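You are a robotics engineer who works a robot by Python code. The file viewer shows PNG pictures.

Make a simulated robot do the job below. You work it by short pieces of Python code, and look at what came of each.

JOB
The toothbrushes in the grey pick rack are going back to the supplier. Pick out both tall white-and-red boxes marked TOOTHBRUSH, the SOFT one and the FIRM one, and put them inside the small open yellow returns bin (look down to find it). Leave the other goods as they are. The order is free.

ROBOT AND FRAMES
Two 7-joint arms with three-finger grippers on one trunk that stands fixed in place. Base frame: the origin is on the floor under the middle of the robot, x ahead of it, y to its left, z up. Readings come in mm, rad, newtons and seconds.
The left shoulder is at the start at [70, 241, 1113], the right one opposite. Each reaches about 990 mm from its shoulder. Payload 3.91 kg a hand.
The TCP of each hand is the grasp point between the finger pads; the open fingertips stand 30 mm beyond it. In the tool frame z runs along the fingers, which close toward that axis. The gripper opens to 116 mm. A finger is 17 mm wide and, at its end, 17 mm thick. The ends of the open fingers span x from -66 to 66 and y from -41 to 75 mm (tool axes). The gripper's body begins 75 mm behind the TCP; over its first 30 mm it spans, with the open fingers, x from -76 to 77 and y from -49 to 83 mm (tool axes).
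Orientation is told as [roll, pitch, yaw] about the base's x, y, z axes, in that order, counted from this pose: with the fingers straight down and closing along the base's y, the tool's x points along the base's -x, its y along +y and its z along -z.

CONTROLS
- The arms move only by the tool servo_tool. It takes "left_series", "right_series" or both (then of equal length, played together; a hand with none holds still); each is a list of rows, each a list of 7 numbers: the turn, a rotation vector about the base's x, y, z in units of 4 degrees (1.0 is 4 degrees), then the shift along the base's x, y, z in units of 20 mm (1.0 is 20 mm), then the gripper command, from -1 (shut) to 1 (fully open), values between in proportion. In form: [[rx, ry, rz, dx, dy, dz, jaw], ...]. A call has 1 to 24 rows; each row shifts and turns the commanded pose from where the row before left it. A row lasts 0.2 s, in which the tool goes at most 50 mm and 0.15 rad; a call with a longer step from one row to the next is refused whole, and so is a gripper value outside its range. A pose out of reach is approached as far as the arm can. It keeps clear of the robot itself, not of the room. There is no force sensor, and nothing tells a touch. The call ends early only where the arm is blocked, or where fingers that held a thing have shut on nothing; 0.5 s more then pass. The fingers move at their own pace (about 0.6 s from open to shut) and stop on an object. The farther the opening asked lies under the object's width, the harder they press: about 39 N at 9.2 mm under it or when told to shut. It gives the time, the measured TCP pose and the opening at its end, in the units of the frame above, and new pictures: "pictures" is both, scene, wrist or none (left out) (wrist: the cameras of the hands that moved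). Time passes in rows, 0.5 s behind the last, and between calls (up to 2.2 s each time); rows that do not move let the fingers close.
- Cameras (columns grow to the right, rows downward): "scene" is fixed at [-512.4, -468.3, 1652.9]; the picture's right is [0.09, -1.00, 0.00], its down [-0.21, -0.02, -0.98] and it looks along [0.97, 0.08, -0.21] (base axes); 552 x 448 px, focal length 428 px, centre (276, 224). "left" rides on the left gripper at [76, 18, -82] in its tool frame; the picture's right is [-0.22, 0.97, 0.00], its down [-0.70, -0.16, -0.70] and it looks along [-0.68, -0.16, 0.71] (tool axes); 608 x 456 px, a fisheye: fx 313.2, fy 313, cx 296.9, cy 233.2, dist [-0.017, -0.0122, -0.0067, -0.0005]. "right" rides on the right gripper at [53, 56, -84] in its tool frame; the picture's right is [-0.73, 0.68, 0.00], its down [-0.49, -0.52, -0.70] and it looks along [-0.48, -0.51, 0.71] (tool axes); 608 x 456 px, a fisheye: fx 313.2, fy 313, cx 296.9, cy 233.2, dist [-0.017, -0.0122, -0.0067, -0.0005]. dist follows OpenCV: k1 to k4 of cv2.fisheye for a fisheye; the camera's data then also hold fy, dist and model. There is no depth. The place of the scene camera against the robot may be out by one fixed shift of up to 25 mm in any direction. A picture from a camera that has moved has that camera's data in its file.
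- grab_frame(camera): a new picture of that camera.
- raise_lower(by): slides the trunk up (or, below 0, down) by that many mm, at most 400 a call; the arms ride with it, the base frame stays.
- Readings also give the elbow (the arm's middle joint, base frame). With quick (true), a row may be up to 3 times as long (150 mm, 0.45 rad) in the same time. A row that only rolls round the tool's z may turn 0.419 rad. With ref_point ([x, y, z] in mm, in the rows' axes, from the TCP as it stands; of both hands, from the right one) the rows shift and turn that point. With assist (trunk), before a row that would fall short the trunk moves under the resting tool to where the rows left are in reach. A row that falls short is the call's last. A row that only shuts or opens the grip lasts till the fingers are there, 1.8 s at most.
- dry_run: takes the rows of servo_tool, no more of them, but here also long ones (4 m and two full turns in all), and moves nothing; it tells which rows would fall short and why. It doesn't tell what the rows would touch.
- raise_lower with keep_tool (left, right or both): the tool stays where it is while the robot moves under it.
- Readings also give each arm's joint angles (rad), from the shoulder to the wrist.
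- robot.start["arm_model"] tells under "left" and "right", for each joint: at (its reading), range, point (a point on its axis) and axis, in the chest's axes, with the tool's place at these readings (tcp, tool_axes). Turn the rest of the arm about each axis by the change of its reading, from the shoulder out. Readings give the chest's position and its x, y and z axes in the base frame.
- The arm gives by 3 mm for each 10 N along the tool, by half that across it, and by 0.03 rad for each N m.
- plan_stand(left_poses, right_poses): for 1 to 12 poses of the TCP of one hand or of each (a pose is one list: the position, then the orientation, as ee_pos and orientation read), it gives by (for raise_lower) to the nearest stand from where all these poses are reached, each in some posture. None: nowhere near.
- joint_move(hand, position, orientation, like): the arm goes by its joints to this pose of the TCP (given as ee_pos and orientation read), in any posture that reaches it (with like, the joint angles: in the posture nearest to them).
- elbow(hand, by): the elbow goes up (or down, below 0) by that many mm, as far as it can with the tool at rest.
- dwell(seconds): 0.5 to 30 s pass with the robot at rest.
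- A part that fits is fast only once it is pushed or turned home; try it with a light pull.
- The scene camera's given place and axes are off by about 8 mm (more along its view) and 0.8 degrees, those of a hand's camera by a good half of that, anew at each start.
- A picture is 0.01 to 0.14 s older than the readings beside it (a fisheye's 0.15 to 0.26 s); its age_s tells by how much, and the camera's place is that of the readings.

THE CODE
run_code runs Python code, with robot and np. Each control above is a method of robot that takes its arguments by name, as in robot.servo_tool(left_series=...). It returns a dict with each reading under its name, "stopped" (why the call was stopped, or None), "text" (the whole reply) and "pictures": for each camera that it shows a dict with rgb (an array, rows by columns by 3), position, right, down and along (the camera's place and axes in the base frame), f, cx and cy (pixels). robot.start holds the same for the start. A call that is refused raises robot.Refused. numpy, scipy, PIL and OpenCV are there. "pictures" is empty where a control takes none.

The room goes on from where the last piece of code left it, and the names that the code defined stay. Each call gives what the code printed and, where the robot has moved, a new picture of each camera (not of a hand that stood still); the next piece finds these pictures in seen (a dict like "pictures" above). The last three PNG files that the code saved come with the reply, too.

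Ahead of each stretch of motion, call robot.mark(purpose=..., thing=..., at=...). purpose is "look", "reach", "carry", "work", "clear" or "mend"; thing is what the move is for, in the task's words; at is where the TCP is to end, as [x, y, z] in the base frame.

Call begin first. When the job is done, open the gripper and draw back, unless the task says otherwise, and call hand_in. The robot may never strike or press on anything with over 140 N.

Request:
begin()

```text
The code runs in /workdir/runs/start0.
t: 0.0
left_ee_pos: [614.3, 241.0, 1401.1]
left_orientation: [0.002, 0.0, 0.0]
left_width: 115.9
left_joint angles: [2.63, 0.066, 0.215, 0.592, 1.068, -2.813, 1.321]
left_elbow: [280.9, 260.1, 1420.4]
right_ee_pos: [211.5, -664.4, 1280.2]
right_orientation: [0.002, 0.002, 0.0]
right_width: 115.7
right_joint angles: [2.709, 0.005, -1.669, 1.534, 1.103, -2.012, -0.979]
right_elbow: [224.8, -274.2, 1448.6]
trunk travel left (down, up): [-650.0, 190.0]
chest position: [3.1, -1.5, 1112.1]
chest axes: [[1.0, 0.0, -0.0031], [0.0, 1.0, 0.001], [0.0031, -0.001, 1.0]]
at 0 s; pictures: scene, right, left
```

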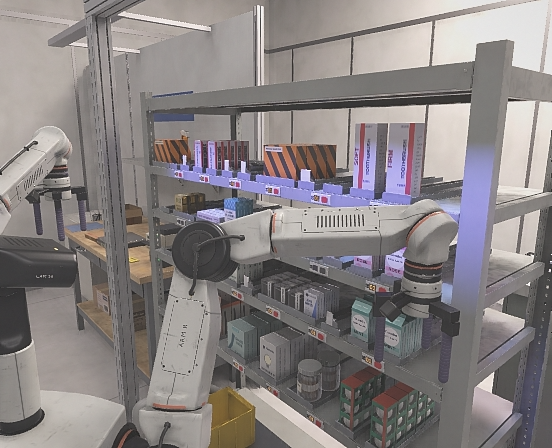

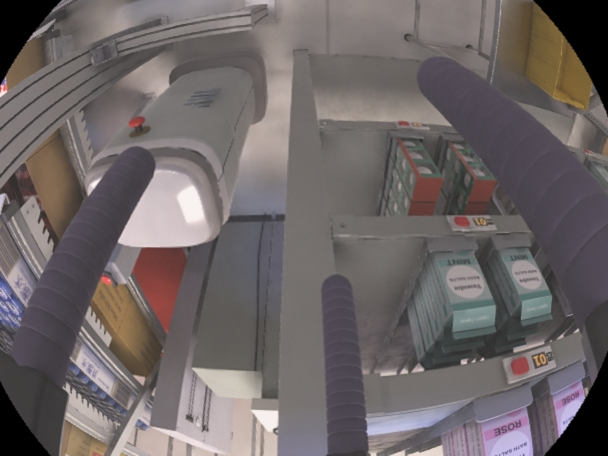

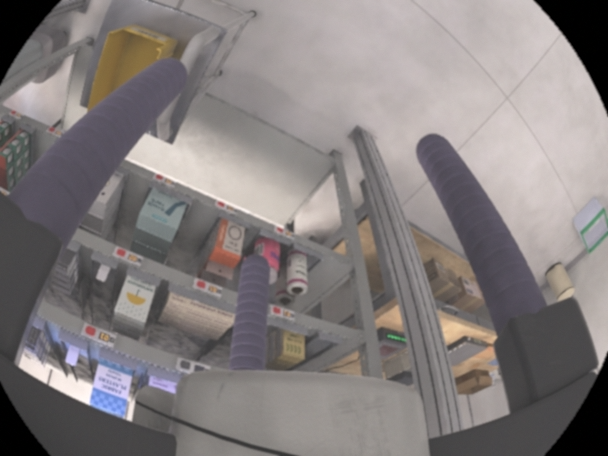

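```python
from PIL import Image
import cv2
S=robot.start
print(S.keys())
for k,p in S['pictures'].items():
    print(k,{a:b for a,b in p.items() if a!='rgb'})
print(S['arm_model'])
def up(p,box,s,name):
    im=Image.fromarray(p['rgb']).crop(box)
    im=im.resize((int(im.width*s),int(im.height*s)),Image.BICUBIC); im.save(name)
P0=S['pictures']
up(P0['scene'],(0,0,552,448),2.5,'a.png')
up(P0['scene'],(320,100,480,240),8,'b.png')
up(P0['left'],(0,0,608,456),2.2,'c.png')
```

```text
dict_keys(['stopped', 'text', 't', 'left_ee_pos', 'left_orientation', 'left_width', 'left_joint angles', 'left_elbow', 'right_ee_pos', 'right_orientation', 'right_width', 'right_joint angles', 'right_elbow', 'trunk travel left (down, up)', 'chest position', 'chest axes', 'pictures', 'arm_model'])
scene {'position': array([-512.4, -468.3, 1652.9]), 'right': array([ 0.0863, -0.9963,  0.    ]), 'down': array([-0.2088, -0.0181, -0.9778]), 'along': array([ 0.9741,  0.0844, -0.2096]), 'f': 428.3, 'cx': 276.0, 'cy': 224.0, 'age_s': 0.088}
right {'position': array([ 158.5, -608.2, 1364.3]), 'right': array([ 7.321e-01,  6.812e-01, -7.000e-04]), 'down': array([ 0.4881, -0.524 ,  0.698 ]), 'along': array([ 0.4751, -0.5113, -0.7161]), 'f': 313.2, 'cx': 296.9, 'cy': 233.2, 'fy': 313.0, 'dist': array([-0.017 , -0.0122, -0.0067, -0.0005]), 'model': 'fisheye', 'age_s': 0.226}
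left {'position': array([ 537.9,  256.4, 1483.9]), 'right': array([0.2258, 0.9742, 0.001 ]), 'down': array([ 0.6953, -0.1619,  0.7002]), 'along': array([ 0.6823, -0.1574, -0.714 ]), 'f': 313.2, 'cx': 296.9, 'cy': 233.2, 'fy': 313.0, 'dist': array([-0.017 , -0.0122, -0.0067, -0.0005]), 'model': 'fisheye', 'age_s': 0.217}
{'left': {'at': [2.62951, 0.06685, 0.21415, 0.59114, 1.06762, -2.81295, 1.32121], 'range': [[-1.15192, 2.96706], [-0.40143, 2.56563], [-2.56563, 2.56563], [0.03491, 2.51327], [-2.86234, 2.86234], [-2.86234, 2.86234], [-3.00197, 3.00197]], 'point': [[66.6, 166.2, 0.4], [66.6, 242.1, 0.3], [120.5, 249.6, 97.1], [274.5, 260.2, 307.7], [370.2, 259.4, 394.1], [604.3, 242.9, 517.4], [604.7, 242.8, 462.4]], 'axis': [[0.0, -1.0, 0.001], [-0.8733, 0.0005, 0.4873], [-0.4862, -0.0676, -0.8712], [0.1538, 0.9748, -0.1614], [-0.883, 0.0623, -0.4651], [-0.8422, -0.2134, 0.4951], [-0.0063, 0.0008, 1.0]], 'slides': [False, False, False, False, False, False, False], 'tcp': [605.8, 242.7, 292.4], 'tool_axes': [[-1.0, 0.0001, -0.0063], [0.0001, 1.0, -0.0008], [0.0063, -0.0008, -1.0]]}, 'right': {'at': [2.70823, 0.00524, -1.66888, 1.53414, 1.10305, -2.01184, -0.97826], 'range': [[-1.15192, 2.96706], [-0.40143, 2.56563], [-2.56563, 2.56563], [0.03491, 2.51327], [-2.86234, 2.86234], [-2.86234, 2.86234], [-3.00197, 3.00197]], 'point': [[66.6, -164.0, 0.7], [66.6, -239.9, 0.8], [112.9, -240.4, 101.7], [218.0, -273.9, 338.4], [222.2, -396.9, 376.7], [202.1, -660.6, 395.3], [202.4, -660.6, 340.3]], 'axis': [[0.0, -1.0, 0.001], [0.9088, -0.0004, -0.4172], [0.4172, -0.0043, 0.9088], [0.9043, -0.0983, -0.4155], [-0.0757, -0.9946, 0.0704], [-0.7157, -0.484, -0.5035], [0.0052, -0.0008, -1.0]], 'slides': [False, False, False, False, False, False, False], 'tcp': [203.3, -660.8, 170.3], 'tool_axes':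 [[-1.0, -0.0001, -0.0052], [-0.0001, 1.0, -0.0008], [0.0052, -0.0008, -1.0]]}}
at 0 s; pictures: a.png, b.png, c.png
```

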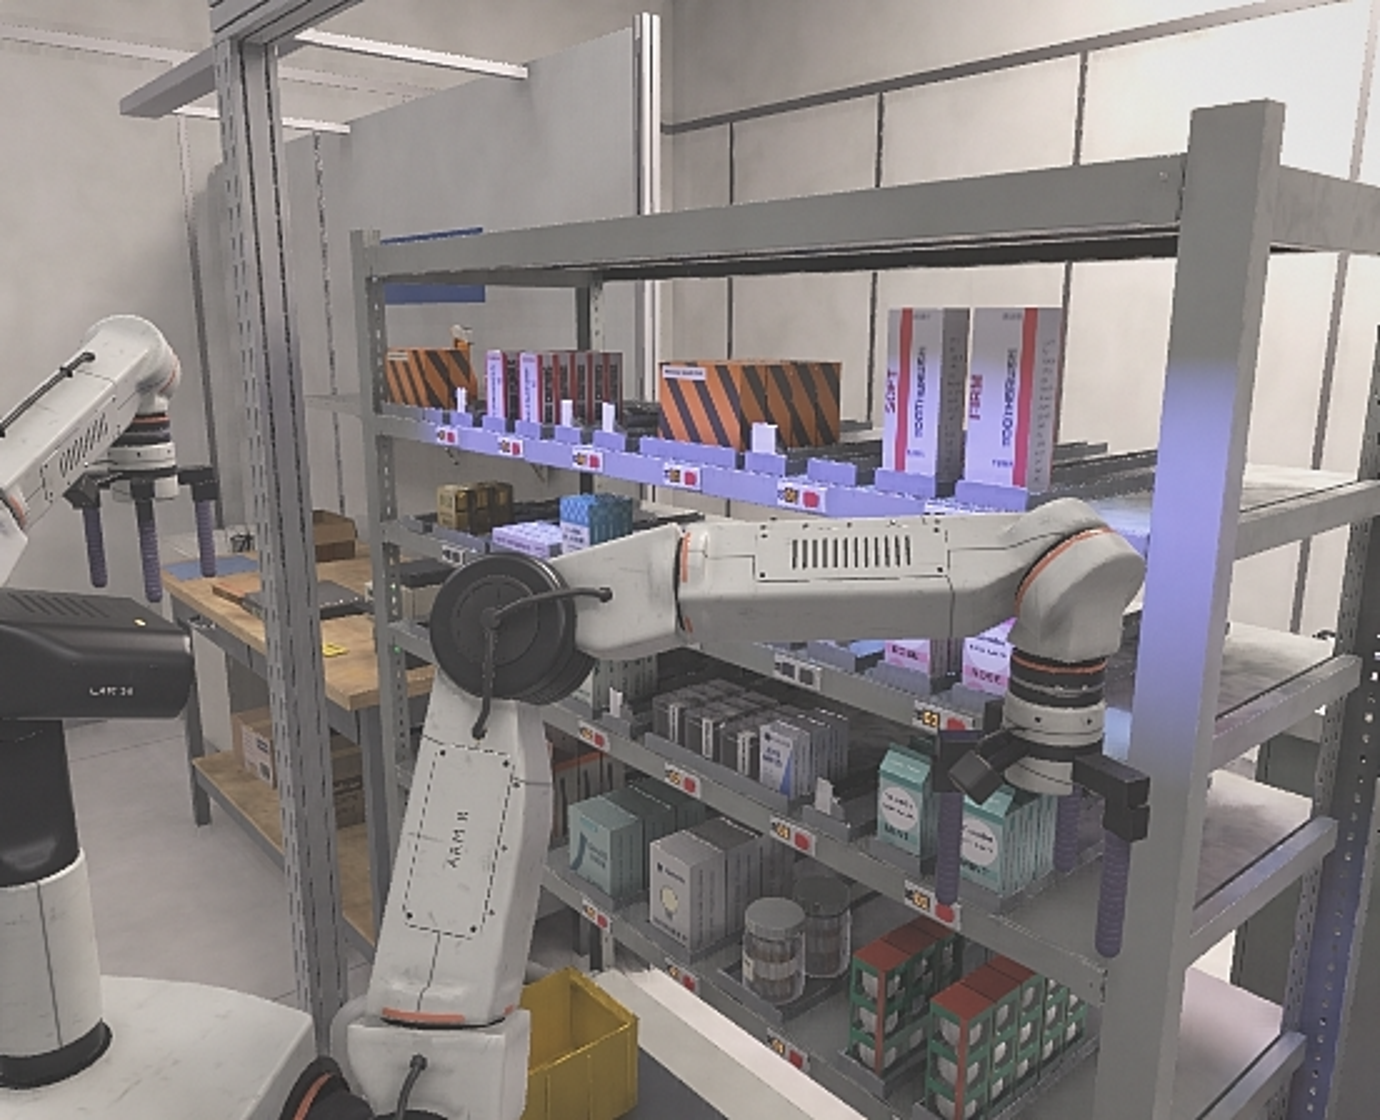

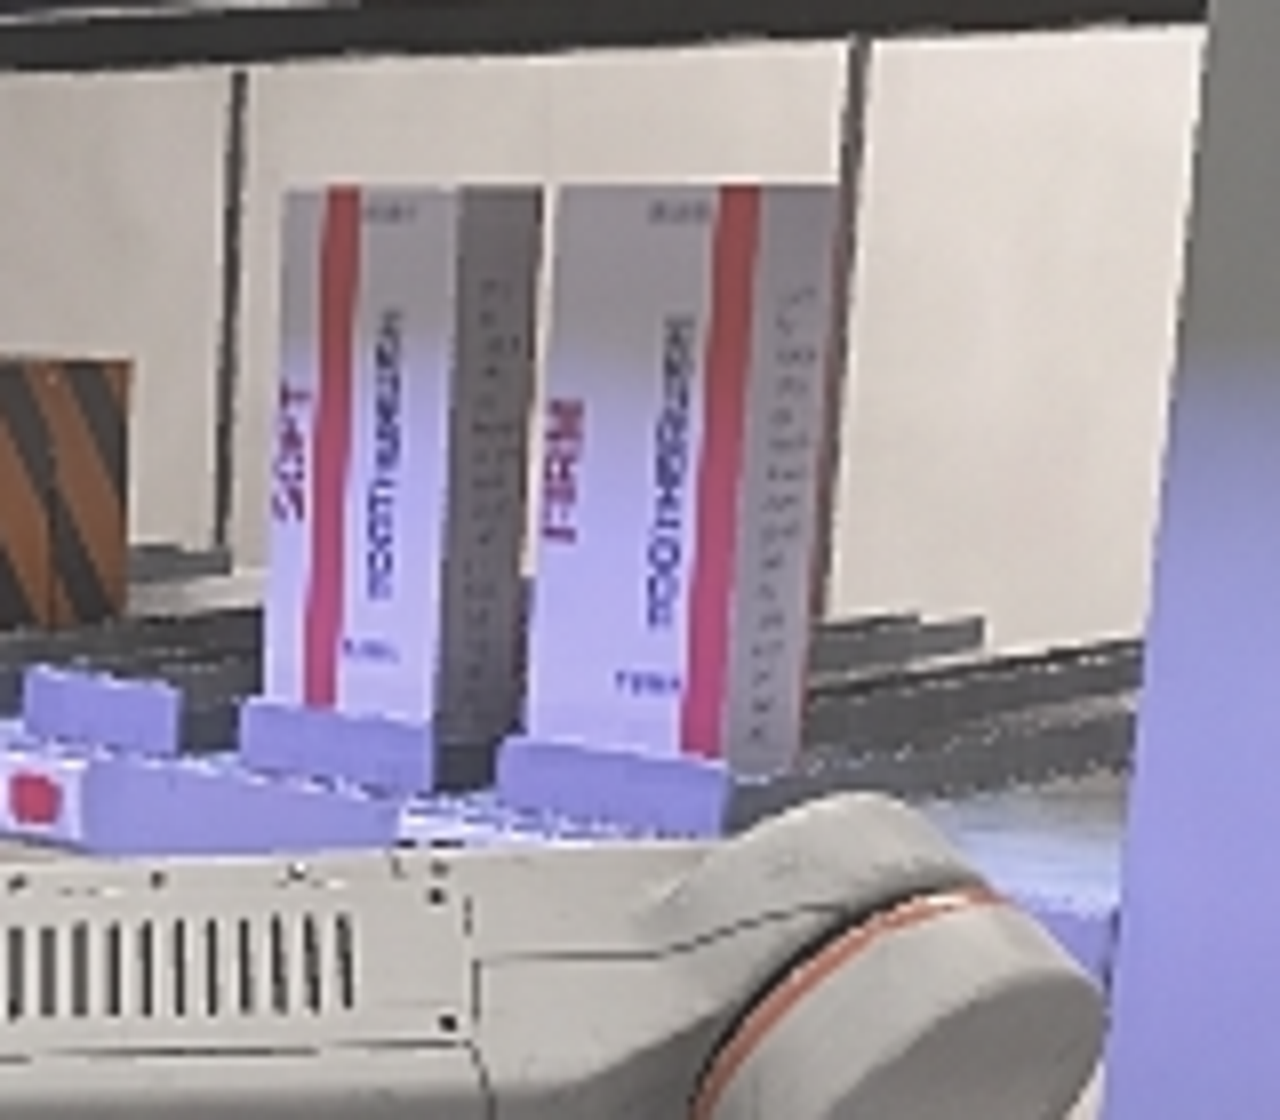

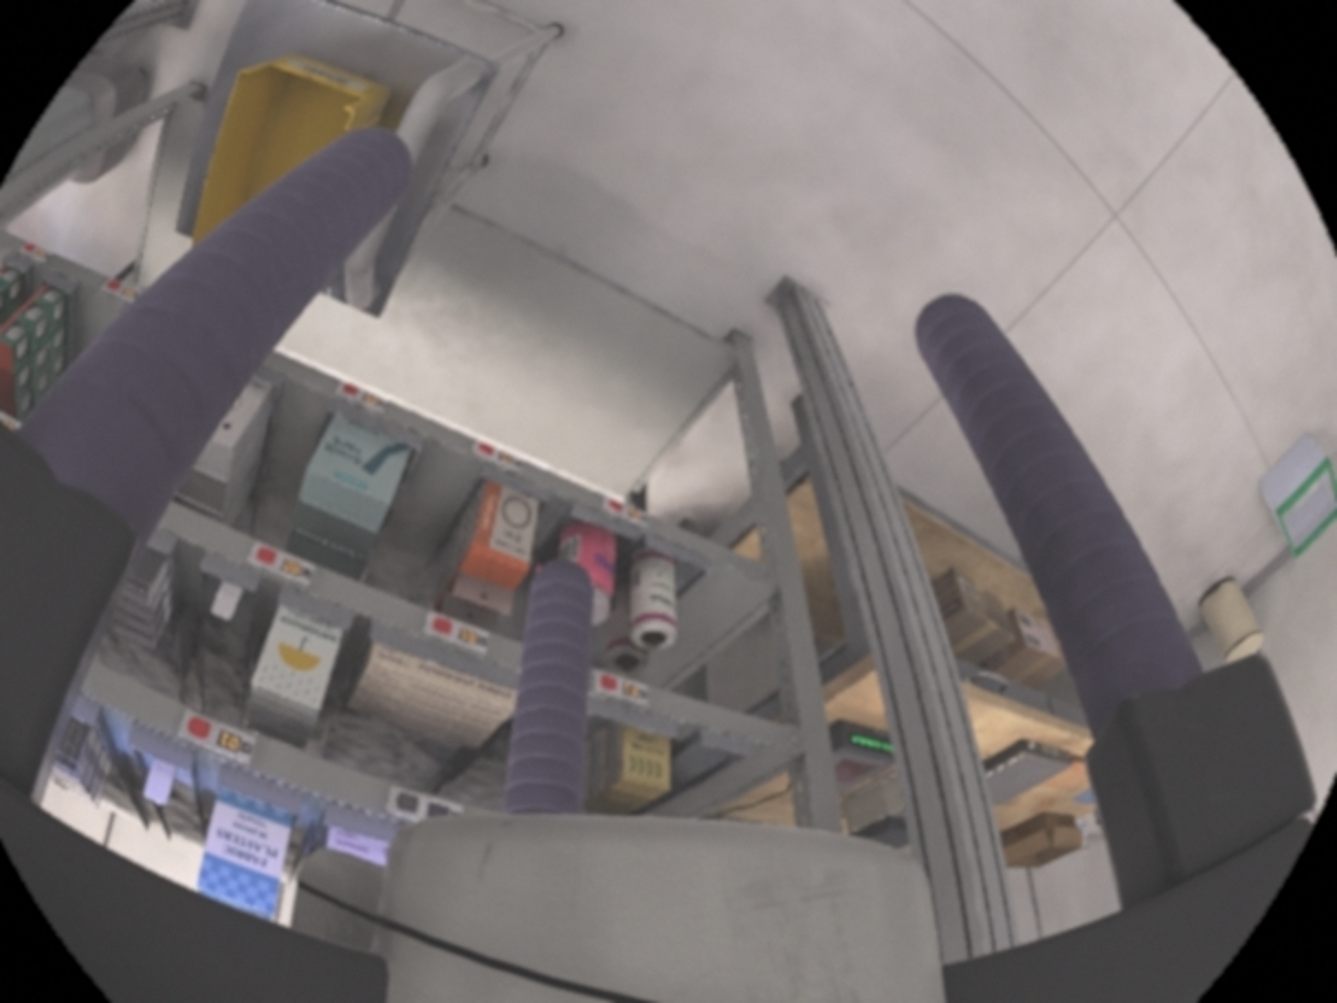

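```python
up(P0['right'],(0,0,608,456),2.5,'a.png')
up(P0['scene'],(180,270,480,448),5,'b.png')
up(P0['right'],(488,0,608,140),8,'c.png')
```

```text
at 0 s; pictures: a.png, b.png, c.png
```

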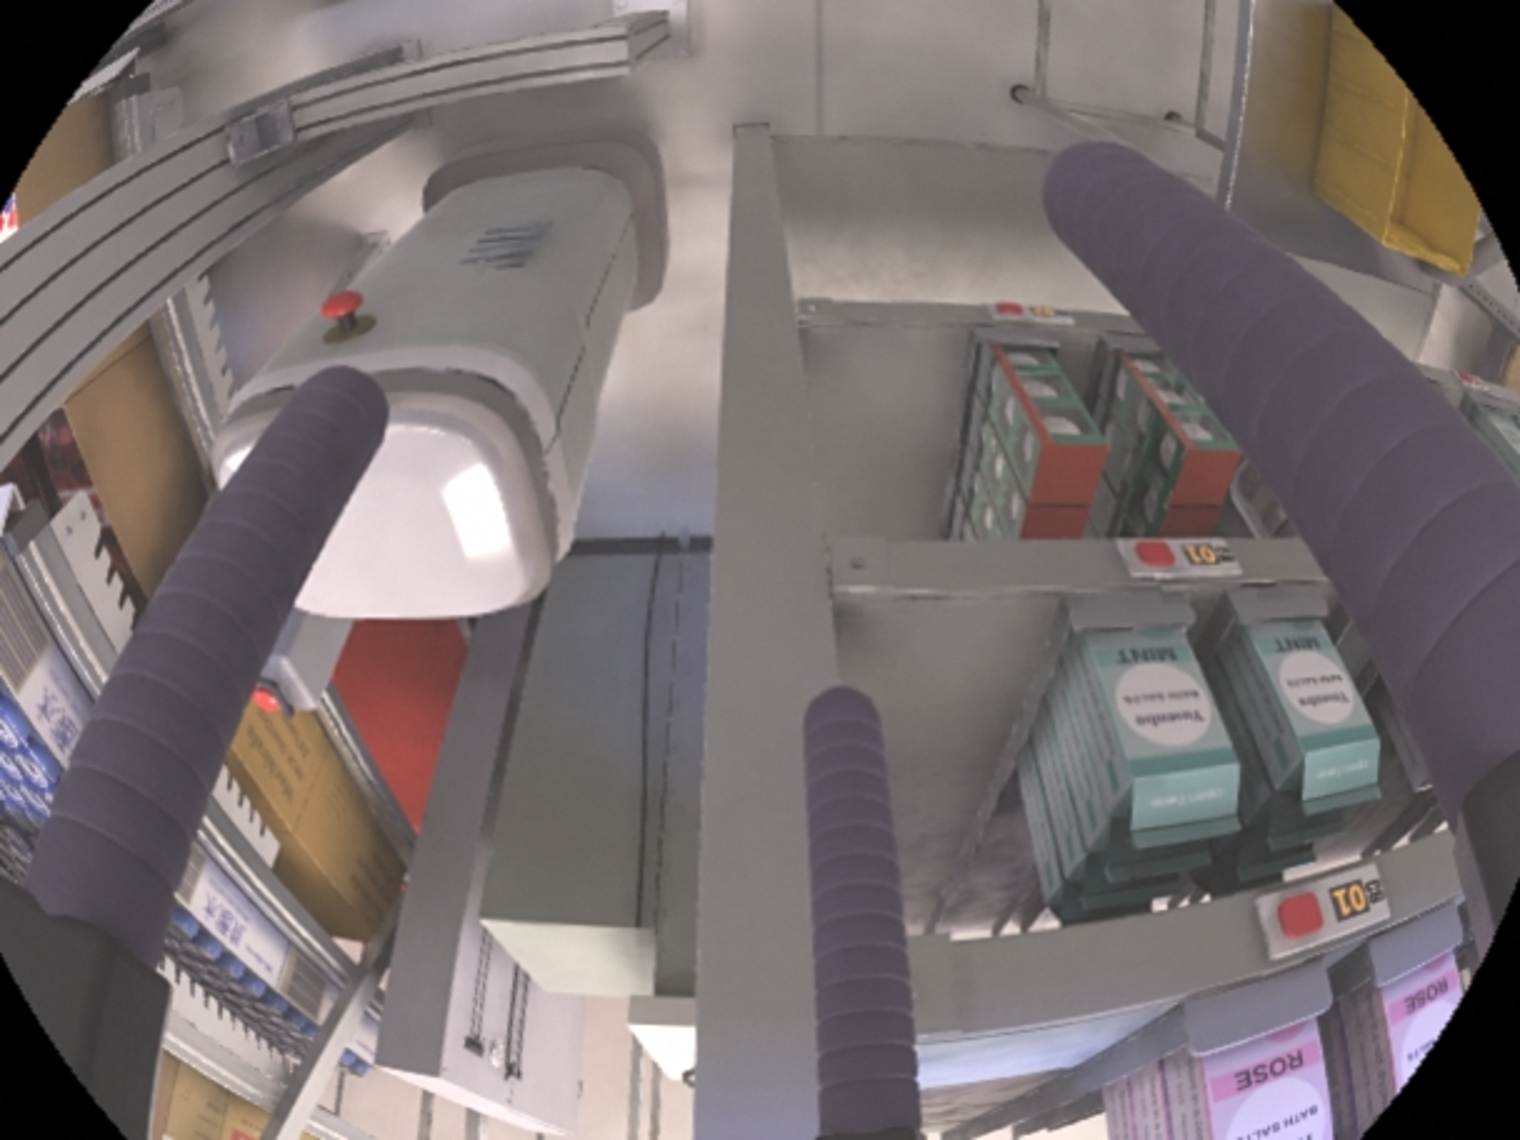

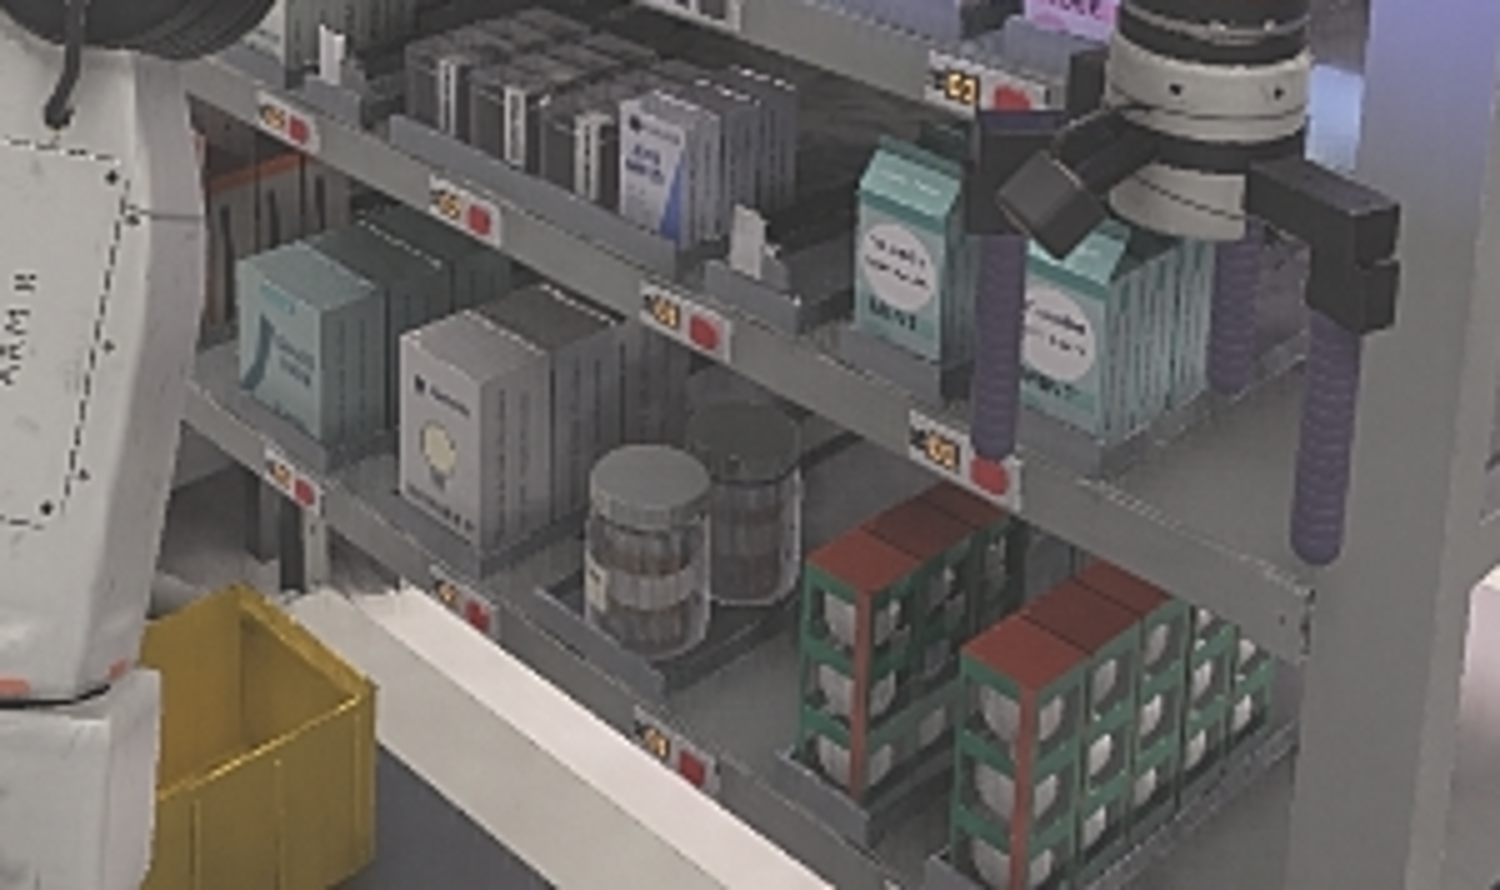

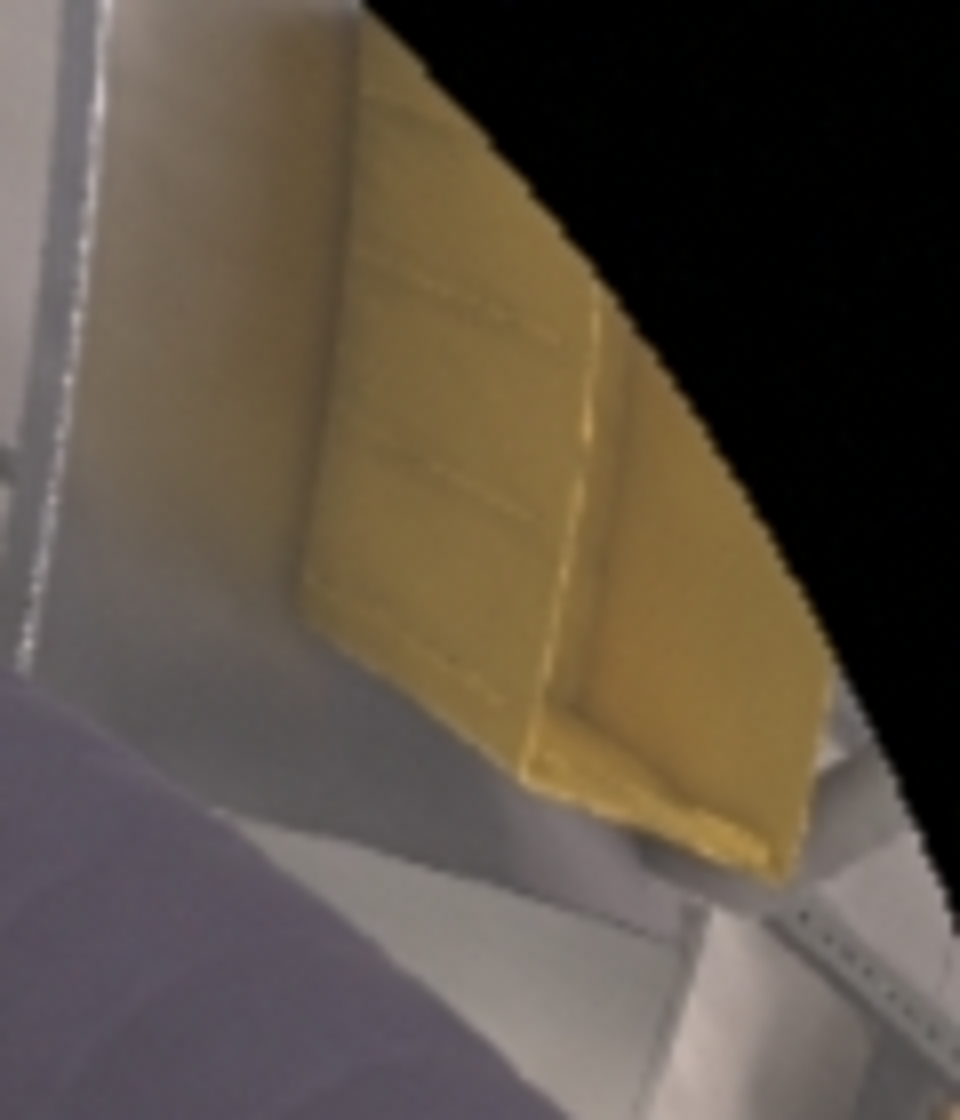

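```python
from scipy.spatial.transform import Rotation as Rot
np.set_printoptions(precision=3,suppress=True,linewidth=150)
def ray(p,u,v):
    if p.get('model')=='fisheye':
        x=(u-p['cx'])/p['f']; y=(v-p['cy'])/p['fy']; td=np.hypot(x,y); k=p['dist']; t=td
        for _ in range(30):
            f=t*(1+k[0]*t**2+k[1]*t**4+k[2]*t**6+k[3]*t**8)-td
            df=1+3*k[0]*t**2+5*k[1]*t**4+7*k[2]*t**6+9*k[3]*t**8
            t-=f/df
        s=np.sin(t)/max(td,1e-9); d=np.array([x*s,y*s,np.cos(t)])
    else:
        d=np.array([(u-p['cx'])/p['f'],(v-p['cy'])/p['f'],1])
    w=d[0]*p['right']+d[1]*p['down']+d[2]*p['along']
    return np.array(p['position'],float),w/np.linalg.norm(w)
def proj(p,X):
    d=np.array(X,float)-p['position']; x,y,z=d@p['right'],d@p['down'],d@p['along']
    if p.get('model')=='fisheye':
        r=np.hypot(x,y); t=np.arctan2(r,z); k=p['dist']; td=t*(1+k[0]*t**2+k[1]*t**4+k[2]*t**6+k[3]*t**8)
        return np.array([p['cx']+p['f']*td*x/r,p['cy']+p['fy']*td*y/r]).T
    return np.array([p['cx']+p['f']*x/z,p['cy']+p['f']*y/z]).T
def tri(*obs):
    A=np.zeros((3,3));b=np.zeros(3);rs=[]
    for p,u,v in obs:
        o,d=ray(p,u,v);M=np.eye(3)-np.outer(d,d);A+=M;b+=M@o;rs.append((o,M))
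    X=np.linalg.solve(A,b)
    return X,[round(float(np.linalg.norm(M@(X-o))),1) for o,M in rs]
def hit(p,u,v,n,c):
    o,d=ray(p,u,v); n=np.array(n,float); t=(c-n@o)/(n@d); return o+t*d
sc,R0,L0=P0['scene'],P0['right'],P0['left']
print('mint btn',tri((sc,378,365.4),(R0,462,221.2)))
print('rose btn',tri((sc,382.4,290.5),(R0,519.2,365.2)))
print('golf btn',tri((sc,318.4,423.4),(R0,403.2,124)))
print('bin c1',tri((sc,255,407),(R0,553.6,97.3)))
print('bin c2',tri((sc,228.6,387),(R0,586.1,110.4)))
print('bin c1 bottom',tri((sc,254.5,443),(R0,526,77)))
for s in [(239.6,296),(276,314),(321,336.6),(241,368.4),(275.6,393.4)]:
    for l in [(265,555),(442,625),(607,685),(198,727),(350,390),(485,448),(615,506),(115,287),(30,248)]:
        X,e=tri((sc,*s),(L0,l[0]/2.2,l[1]/2.2))
        if e[0]<15: print(s,l,X,e)
```

```text
mint btn (array([ 518.556, -644.895, 1060.092]), [0.3, 0.3])
rose btn (array([ 410.3  , -631.021, 1308.209]), [4.1, 4.1])
golf btn (array([ 356.506, -559.803, 1007.689]), [69.6, 69.6])
bin c1 (array([ 628.504, -304.542,  842.49 ]), [2.3, 2.3])
bin c2 (array([ 728.332, -203.709,  842.28 ]), [4.4, 4.4])
bin c1 bottom (array([ 629.445, -300.027,  718.424]), [4.5, 4.5])
(239.6, 296) (265, 555) [ 889.49  -217.249 1087.602] [2.6, 2.6]
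(239.6, 296) (442, 625) [1160.405 -168.749  978.404] [3.1, 3.1]
(239.6, 296) (607, 685) [1628.472  -86.69   793.351] [0.2, 0.2]
(276, 314) (265, 555) [ 979.106 -338.13   985.194] [2.2, 2.2]
(276, 314) (442, 625) [1360.022 -304.908  814.729] [2.7, 2.7]
(276, 314) (607, 685) [2120.243 -240.897  479.87 ] [1.6, 1.6]
(321, 336.6) (265, 555) [1107.661 -511.63   837.487] [0.9, 0.9]
(321, 336.6) (442, 625) [1685.963 -527.128  546.498] [1.2, 1.2]
(321, 336.6) (607, 685) [3171.417 -570.223 -191.779] [7.0, 7.0]
(241, 368.4) (350, 390) [ 888.833 -217.064  807.801] [2.5, 2.5]
(241, 368.4) (485, 448) [1146.192 -165.926  645.798] [10.2, 10.2]
(241, 368.4) (115, 287) [ 591.141 -275.498  994.888] [5.9, 5.9]
(241, 368.4) (30, 248) [ 495.645 -293.834 1054.413] [8.0, 8.0]
(275.6, 393.4) (350, 390) [ 974.911 -332.832  649.971] [8.1, 8.1]
(275.6, 393.4) (115, 287) [ 602.527 -372.411  910.205] [3.1, 3.1]
(275.6, 393.4) (30, 248) [ 490.588 -383.835  987.862] [5.9, 5.9]
at 0 s; pictures: none, as the robot has not moved
```

```python
for z in (1060,1075,1087):
    pts=np.array([hit(sc,*s,(0,0,1),z) for s in [(239.6,296),(276,314),(321,336.6),(378,365.4)]]); print(pts)
    d=pts[0]-pts[-1]; print(np.degrees(np.arctan2(d[1],d[0])))
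for z in (807,1087):
  for l in [(265,555),(442,625),(607,685),(198,727),(350,390),(485,448),(615,506),(115,287),(30,248)]:
    print(z,l,hit(L0,l[0]/2.2,l[1]/2.2,(0,0,1),z))
print('post feet',hit(R0,735/2.5,125/2.5,(0,0,1),0),hit(R0,770/2.5,125/2.5,(0,0,1),0),hit(L0,735/2.2,332/2.2,(0,0,1),0))
print('alu post',hit(L0,790/2.2,285/2.2,(0,0,1),0),hit(R0,660/2.5,25/2.5,(0,0,1),0))
for u in [(835,540),(1300,538)]: print(hit(R0,u[0]/2.5,u[1]/2.5,(0,0,1),1045))
up(P0['left'],(50,0,290,170),6,'a.png')
up(P0['scene'],(330,20,552,260),5,'b.png')
```

```text
[[ 964.664 -205.076 1060.   ]
 [ 816.37  -353.173 1060.   ]
 [ 666.98  -500.109 1060.   ]
 [ 518.488 -645.191 1060.   ]]
44.6082687983097
[[ 927.295 -211.735 1075.   ]
 [ 782.753 -356.085 1075.   ]
 [ 637.142 -499.304 1075.   ]
 [ 492.407 -640.716 1075.   ]]
44.6082687983097
[[ 897.4   -217.063 1087.   ]
 [ 755.859 -358.415 1087.   ]
 [ 613.272 -498.66  1087.   ]
 [ 471.543 -637.136 1087.   ]]
44.608268798309695
807 (265, 555) [1133.412 -546.49   807.   ]
807 (442, 625) [1365.691 -308.444  807.   ]
807 (607, 685) [1606.589  -79.755  807.   ]
807 (198, 727) [ 1709.887 -1313.511   807.   ]
807 (350, 390) [ 887.172 -215.061  807.   ]
807 (485, 448) [1021.339  -77.197  807.   ]
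807 (615, 506) [1159.835   59.508  807.   ]
807 (115, 287) [ 616.282 -490.327  807.   ]
807 (30, 248) [ 476.852 -628.75   807.   ]
1087 (265, 555) [ 887.078 -214.374 1087.   ]
1087 (442, 625) [1023.275  -74.796 1087.   ]
1087 (607, 685) [1164.525   59.296 1087.   ]
1087 (198, 727) [1225.094 -664.116 1087.   ]
1087 (350, 390) [ 742.695  -20.041 1087.   ]
1087 (485, 448) [ 821.365   60.796 1087.   ]
1087 (615, 506) [ 902.571  140.953 1087.   ]
1087 (115, 287) [ 583.859 -181.443 1087.   ]
1087 (30, 248) [ 502.104 -262.607 1087.   ]
post feet [ 320.657 -801.644    0.   ] [ 363.581 -761.235    0.   ] [1394.486  265.675    0.   ]
alu post [1290.856  416.66     0.   ] [ 104.008 -746.835    0.   ]
[ 384.98  -777.905 1045.   ]
[ 610.904 -555.431 1045.   ]
at 0 s; pictures: a.png, b.png
```

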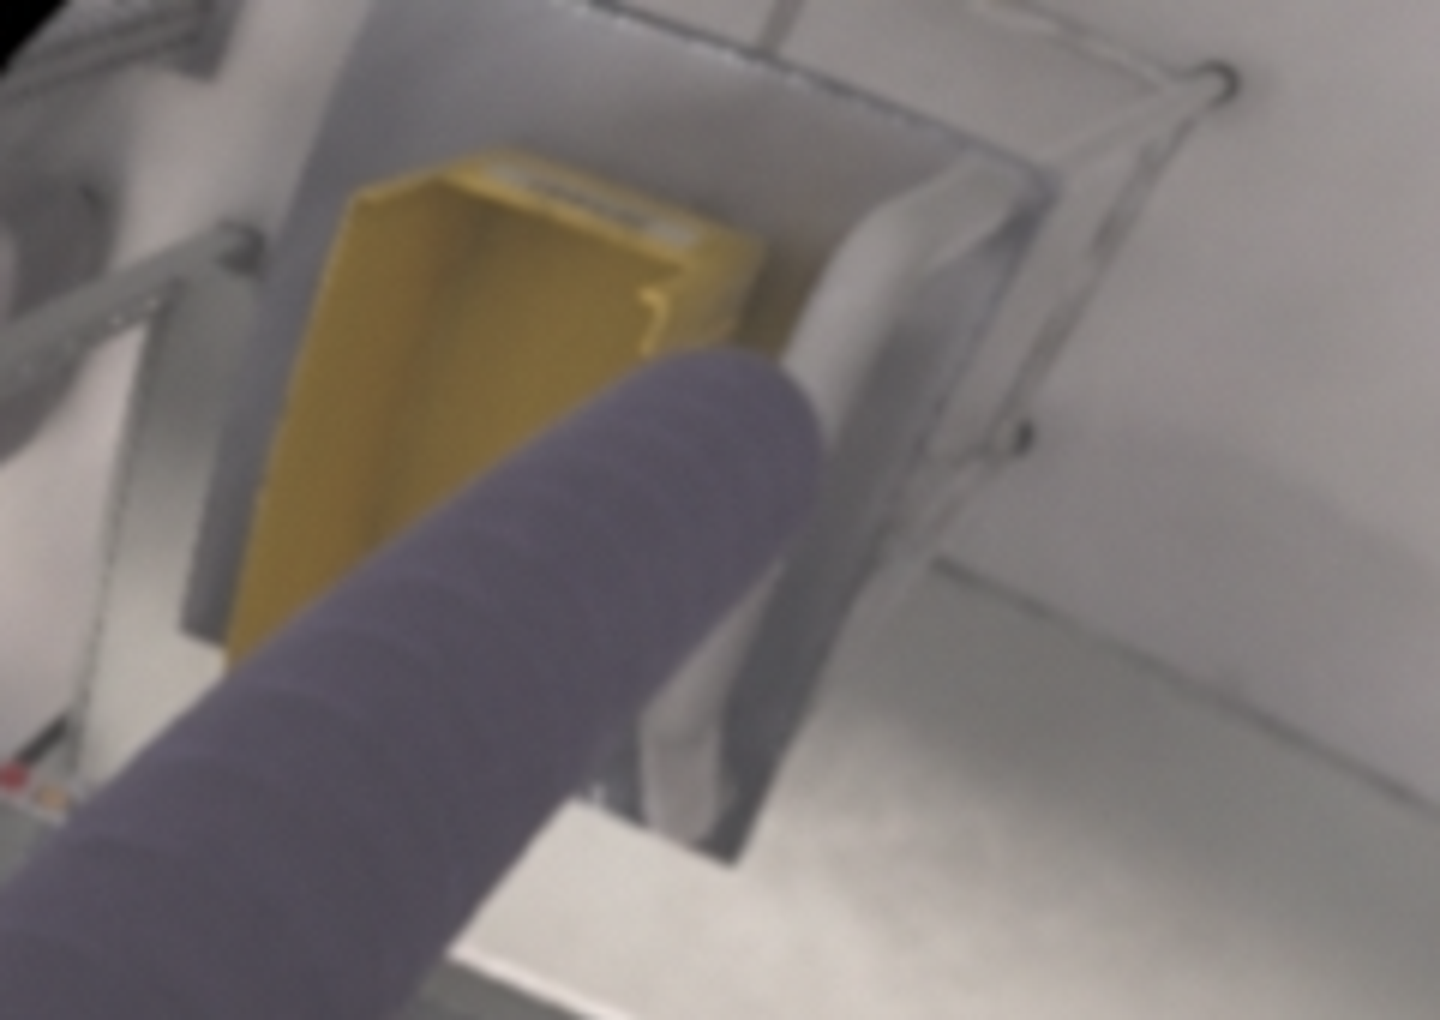

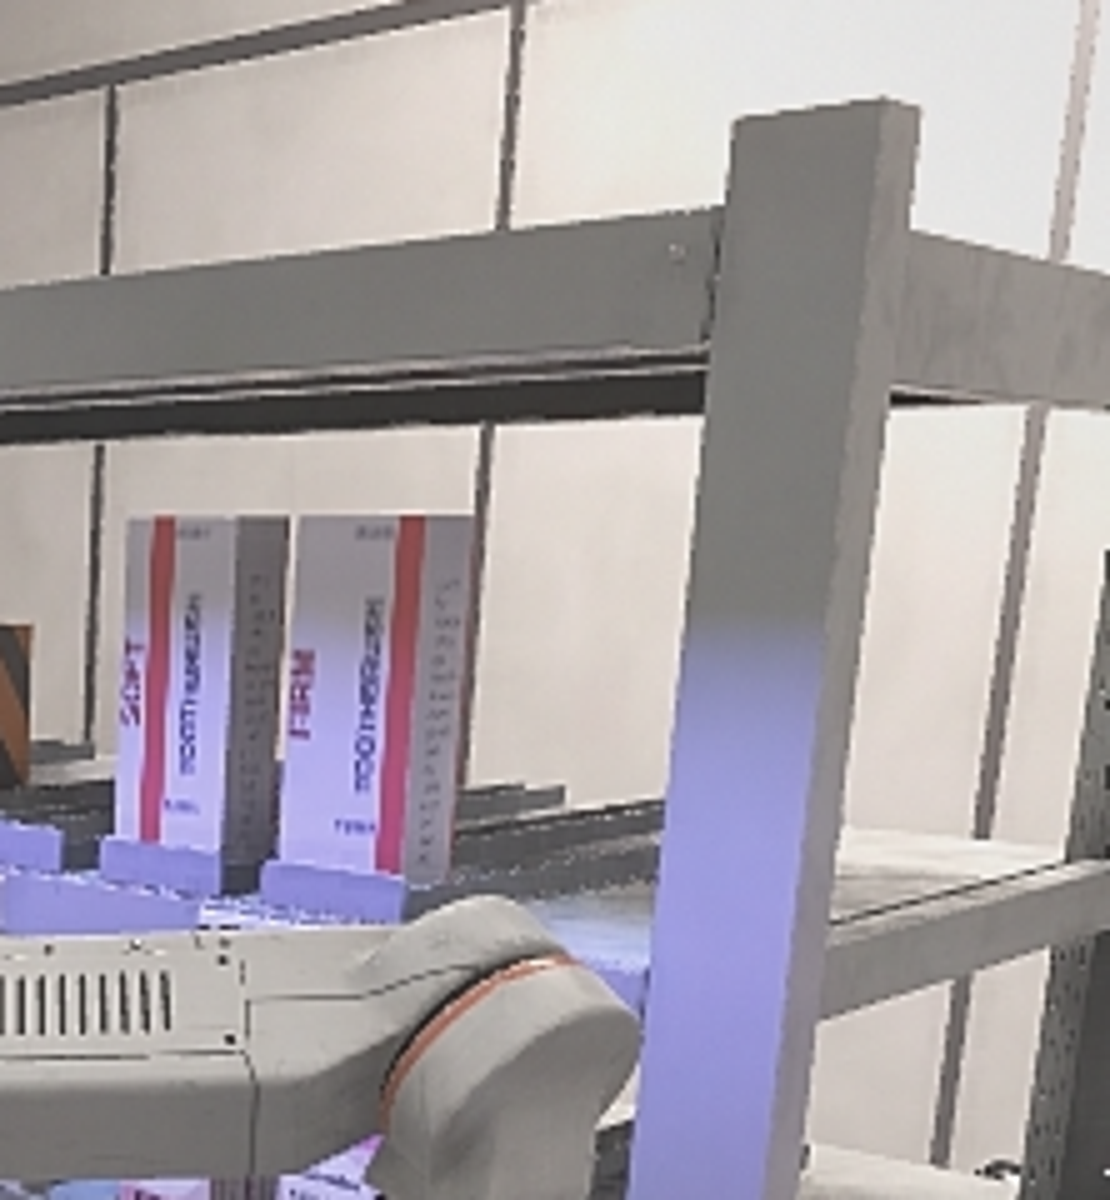

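```python
th=np.radians(45.0)
A=np.array([np.cos(th),np.sin(th),0]); N=np.array([np.sin(th),-np.cos(th),0]); Z=np.array([0,0,1.])
def rk(X): X=np.array(X); return np.array([X@A,X@N,X@Z])
def bs(a,n,z): return a*A+n*N+z*Z
def s8(u,v): return (320+u/8-.5,100+v/8-.5)
def s5(u,v): return (330+u/5-.5,20+v/5-.5)
for nm,uv in dict(softTL=(285,188),softTR=(458,186),softBL=(265,700),softBR=(437,715),firmTL=(557,186),firmTR=(762,184),firmBL=(528,735),firmBR=(720,758)).items():
    print(nm,rk(hit(sc,*s8(*uv),N,815)))
for nm,uv in dict(lipS_TL=(245,700),lipS_TR=(433,720),lipS_BR=(432,790),lipF_TL=(505,735),lipF_TR=(728,762),lipF_BR=(724,835)).items():
    print(nm,rk(hit(sc,*s8(*uv),N,810)))
for nm,uv in dict(topbeamTop=(720,205),topbeamBot=(710,345),tbb2=(0,398),postL=(700,400),postR=(850,400),postT=(735,120),beamTop=(0,868)).items():
    print(nm,rk(hit(sc,*s5(*uv),N,790)))
print('bin',rk([628.5,-304.5,842]),rk([728.3,-203.7,842]))
def l6(u,v): return (50+u/6-.5,v/6-.5)
for nm,uv,z in [('rimFR',(355,197),842),('rimFL',(660,295),842),('rimR',(228,670),842),('lipR',(440,178),780),('lipL',(690,268),780),('botR',(505,148),720),('botL',(765,240),720),('table',(185,632),720),('table',(738,868),720),('table',(1062,178),720),('table',(380,0),720),('handle',(880,240),820),('handle',(680,720),820)]:
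    print(nm,rk(hit(L0,*l6(*uv),Z,z)))
print('R tcp',rk(S['right_ee_pos']),'L tcp',rk(S['left_ee_pos']),'Rsh',rk([70,-241,1113]),'Lsh',rk([70,241,1113]))
print('alu',rk([104,-747,0]),rk([1290,416,0]))
```

```text
softTL [  10.449  815.    1675.028]
softTR [ -54.557  815.    1674.583]
softBL [  10.732  815.    1516.754]
softBR [ -56.182  815.    1518.629]
firmTL [ -89.154  815.    1674.027]
firmTR [-155.401  815.    1673.492]
firmBL [ -89.361  815.    1515.988]
firmBR [-154.108  815.    1516.211]
lipS_TL [  14.702  810.    1516.777]
lipS_TR [ -58.565  810.    1517.77 ]
lipS_BR [ -59.438  810.    1496.567]
lipF_TL [ -84.835  810.    1515.955]
lipF_TR [-159.907  810.    1516.178]
lipF_BR [-160.174  810.    1495.561]
topbeamTop [-285.881  790.    1782.933]
topbeamBot [-286.954  790.    1733.108]
tbb2 [  74.872  790.    1734.092]
postL [-285.037  790.    1713.33 ]
postR [-340.208  790.    1710.295]
postT [-288.599  790.    1812.118]
beamTop [  66.461  790.    1497.425]
bin [229.103 659.731 842.   ] [370.948 659.024 842.   ]
rimFR [226.05  430.687 842.   ]
rimFL [365.933 426.203 842.   ]
rimR [228.201 647.116 842.   ]
lipR [231.259 433.682 780.   ]
lipL [354.39  433.077 780.   ]
botR [229.321 431.031 720.   ]
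botL [363.058 429.031 720.   ]
table [132.633 721.155 720.   ]
table [467.396 719.382 720.   ]
table [465.449 354.218 720.   ]
table [133.757 382.121 720.   ]
handle [429.322 382.157 820.   ]
handle [433.048 597.25  820.   ]
R tcp [-320.249  619.355 1280.2  ] L tcp [ 604.788  263.963 1401.1  ] Rsh [-120.915  219.91  1113.   ] Lsh [ 219.91  -120.915 1113.   ]
alu [-454.67   601.748    0.   ] [1206.324  618.011    0.   ]
at 0 s; pictures: none, as the robot has not moved
```

```python
RB=np.diag([-1.,1,-1])
def o2R(o): return Rot.from_euler('xyz',o).as_matrix()@RB
def R2o(R): return Rot.from_matrix(R@RB.T).as_euler('xyz')
def Rrack(pitch_deg,yaw_deg=0):
    # pitch 0: fingers down, 90: fingers along N ; tool y along A
    p=np.radians(pitch_deg); z=-np.cos(p)*Z+np.sin(p)*N; y=A; x=np.cross(y,z)
    return Rot.from_euler('z',yaw_deg,degrees=True).as_matrix()@np.array([x,y,z]).T
AM=S['arm_model']['right']
def fk(q,st):
    T=np.eye(4);pts=[]
    for i in range(7):
        p=np.array(AM['point'][i]);ax=np.array(AM['axis'][i]);ax=ax/np.linalg.norm(ax)
        pts.append(T[:3,:3]@p+T[:3,3])
        R=Rot.from_rotvec(ax*(q[i]-AM['at'][i])).as_matrix();M=np.eye(4);M[:3,:3]=R;M[:3,3]=p-R@p;T=T@M
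    pts.append(T[:3,:3]@np.array(AM['tcp'])+T[:3,3])
    C=np.array(st['chest axes']).T;c=np.array(st['chest position'])
    return np.array(pts)@C.T+c, C@T[:3,:3]@np.array(AM['tool_axes']).T
print(fk(S['right_joint angles'],S))
def rows_from(poses,jaws):
    rows=[]
    for (p0,Ra),(p1,Rb),j in zip(poses[:-1],poses[1:],jaws):
        rv=Rot.from_matrix(Rb@Ra.T).as_rotvec()
        rows.append([*(np.degrees(rv)/4),*((p1-p0)/20),j])
    return [[float(x) for x in r] for r in rows]
def slerp(Ra,Rb,s): return Rot.from_rotvec(s*Rot.from_matrix(Rb@Ra.T).as_rotvec()).as_matrix()@Ra
def prof(n,r=2):
    v=np.array([min(1,(i+.7)/(r+.7),(n-1-i+.7)/(r+.7)) for i in range(n)]); return np.r_[0,np.cumsum(v)/v.sum()]
def bez(P,s):
    P=[np.array(p,float) for p in P]
    while len(P)>1: P=[(1-s)*a+s*b for a,b in zip(P[:-1],P[1:])]
    return P[0]
cur=S
def pose(st): return np.array(st['right_ee_pos'],float),o2R(st['right_orientation'])
p0,Ra=pose(S)
# fingers check
im=np.ascontiguousarray(R0['rgb']).copy()
for f in [(0,66.5),(57.6,-33.2),(-57.6,-33.2)]:
    for z in (21.5,0,-30,-60):
        u=proj(R0,p0+Ra@np.array([*f,z])); cv2.circle(im,(int(u[0]),int(u[1])),3,(0,255,0),-1)
Image.fromarray(im).save('a.png')
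p1=bs(-100,660,1600);Rb=Rrack(90)
print(R2o(Rb),np.linalg.norm(Rot.from_matrix(Rb@Ra.T).as_rotvec()))
poses=[(bez([p0,p1],s),slerp(Ra,Rb,s)) for s in prof(15)]
rows=rows_from(poses,[1]*15)
print(robot.dry_run(right_series=rows))
print(robot.plan_stand(right_poses=[[*bs(-136,825,1600),*R2o(Rb)],[*bs(-36,825,1630),*R2o(Rb)],[*bs(-36,700,1630),*R2o(Rb)],[*bs(285,560,755),*R2o(Rrack(0))]]))
```

```text
(array([[  69.702, -165.501, 1112.43 ],
       [  69.702, -241.401, 1112.454],
       [ 116.238, -241.975, 1213.246],
       [ 221.889, -275.649, 1449.677],
       [ 226.185, -398.672, 1487.892],
       [ 206.142, -662.385, 1506.38 ],
       [ 206.306, -662.345, 1451.379],
       [ 206.786, -662.422, 1281.376]]), array([[-1.   , -0.001,  0.003],
       [-0.001,  1.   , -0.   ],
       [-0.003, -0.   , -1.   ]]))
solution.py:74: UserWarning: Gimbal lock detected. Setting third angle to zero since it is not possible to uniquely determine all angles.
[-0.785 -1.571  0.   ] 1.7202117687035243
{'stopped': None, 'text': 'every row is in reach', 'every row is in reach': '', 'pictures': {}}
{'stopped': None, 'text': 'by: 100.0', 'by': 100.0, 'pictures': {}}
at 0 s; pictures: scene, a.png
```

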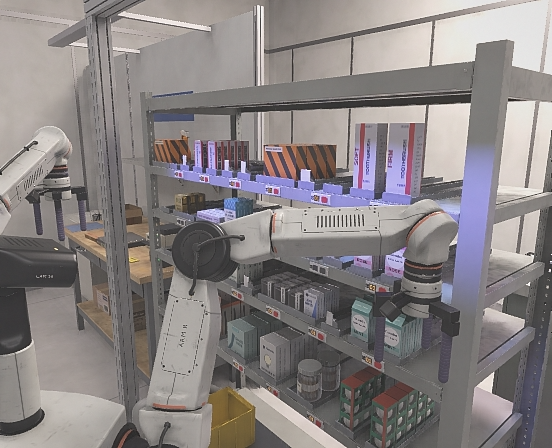

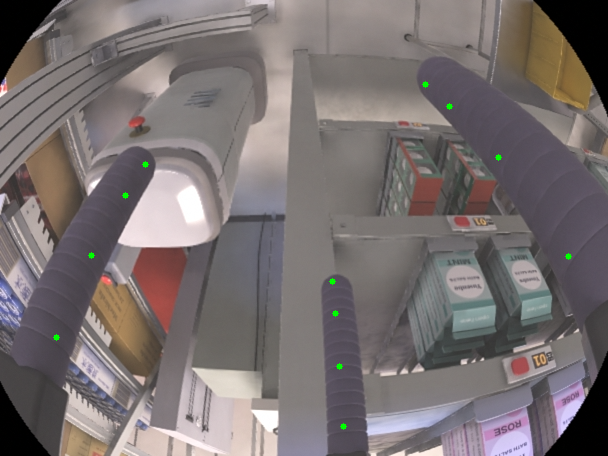

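```python
import warnings; warnings.filterwarnings('ignore')
for P,R in [(bs(-136,825,1600),Rb),(bs(-36,825,1630),Rb),(bs(-36,700,1630),Rb),(bs(-136,700,1630),Rb),(bs(285,560,755),Rrack(0)),(bs(285,560,950),Rrack(0))]:
    print(rk(P),robot.plan_stand(right_poses=[[*P,*R2o(R)]])['text'])
seq=[(p0,Ra),(bs(-100,660,1600),Rb),(bs(-136,825,1600),Rb),(bs(-136,825,1630),Rb),(bs(-136,720,1630),Rb),(bs(100,600,1300),Rrack(45)),(bs(285,560,950),Rrack(0)),(bs(285,560,755),Rrack(0)),(bs(285,560,950),Rrack(0)),(bs(100,600,1300),Rrack(45)),(bs(-36,720,1600),Rb),(bs(-36,825,1600),Rb),(bs(-36,825,1630),Rb),(bs(-36,720,1630),Rb)]
print(robot.dry_run(right_series=rows_from(seq,[1]*20))['text'])
from scipy.optimize import least_squares
lo,hi=np.array(AM['range']).T
def ik(p,R,q0,st,w=3.):
    def f(q):
        pts,Rq=fk(q,st); return np.r_[pts[-1]-p,300*Rot.from_matrix(Rq@R.T).as_rotvec(),w*(q-q0)]
    r=least_squares(f,np.clip(q0,lo+.02,hi-.02),bounds=(lo+.01,hi-.01)); return r.x,np.linalg.norm(r.fun[:6])
q=np.array(S['right_joint angles'])
for (pa,RA),(pb,RBb) in zip(seq[:-1],seq[1:]):
    for s in np.linspace(0,1,11)[1:]:
        q,e=ik(pa+(pb-pa)*s,slerp(RA,RBb,s),q,S)
    print(rk(pb),q,round(e,1),'elbow',rk(fk(q,S)[0][3]))
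```

```text
[-136.  825. 1600.] by: 100.0
[ -36.  825. 1630.] by: 100.0
[ -36.  700. 1630.] by: 0.0
[-136.  700. 1630.] by: 0.0
[285. 560. 755.] by: 0.0
[285. 560. 950.] by: 0.0
right hand would fall short: row 5, 6, 7, 8, 9, 10 (row 5: the arm would meet the robot's body; short by 233.0 mm and 0.436 rad; another posture of the arm reaches the last pose; with assist the robot looks for a place from which the rows are in reach)
[-100.  660. 1600.] [ 2.161 -0.391 -2.405  1.765  2.382 -1.584 -0.375] 0.0 elbow [ 160.608  330.858 1327.47 ]
[-136.  825. 1600.] [ 2.148 -0.076 -2.275  1.423  2.515 -1.372 -0.397] 0.0 elbow [  92.751  429.16  1332.544]
[-136.  825. 1630.] [ 2.202 -0.042 -2.294  1.311  2.475 -1.368 -0.337] 0.0 elbow [  75.17   428.861 1348.643]
[-136.  720. 1630.] [ 2.233 -0.222 -2.345  1.56   2.432 -1.529 -0.372] 0.0 elbow [ 114.484  372.844 1355.448]
[ 100.  600. 1300.] [ 1.671 -0.391 -2.556  1.808  2.852 -2.722  0.626] 88.8 elbow [ 210.304  375.505 1174.46 ]
[285. 560. 950.] [ 1.553 -0.391 -1.813  0.847  2.852 -2.707  1.488] 162.8 elbow [ 208.306  391.312 1114.043]
[285. 560. 755.] [ 1.102 -0.391 -2.104  0.89   2.852 -2.242  1.194] 144.4 elbow [188.032 366.361 967.901]
[285. 560. 950.] [ 1.553 -0.391 -1.813  0.847  2.852 -2.707  1.488] 162.8 elbow [ 208.306  391.312 1114.04 ]
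[ 100.  600. 1300.] [ 1.671 -0.391 -2.556  1.808  2.852 -2.722  0.626] 88.8 elbow [ 210.304  375.505 1174.462]
[ -36.  720. 1600.] [ 1.963 -0.25  -2.556  1.64   2.562 -1.623 -0.137] 0.0 elbow [ 160.941  397.362 1276.395]
[ -36.  825. 1600.] [ 1.954 -0.078 -2.501  1.397  2.61  -1.45  -0.107] 0.0 elbow [ 121.425  449.449 1275.055]
[ -36.  825. 1630.] [ 2.023 -0.047 -2.516  1.284  2.581 -1.445 -0.061] 0.0 elbow [ 105.116  448.742 1297.972]
[ -36.  720. 1630.] [ 2.031 -0.225 -2.556  1.535  2.536 -1.618 -0.098] 0.0 elbow [ 147.239  396.67  1298.654]
at 0 s; pictures: scene
```

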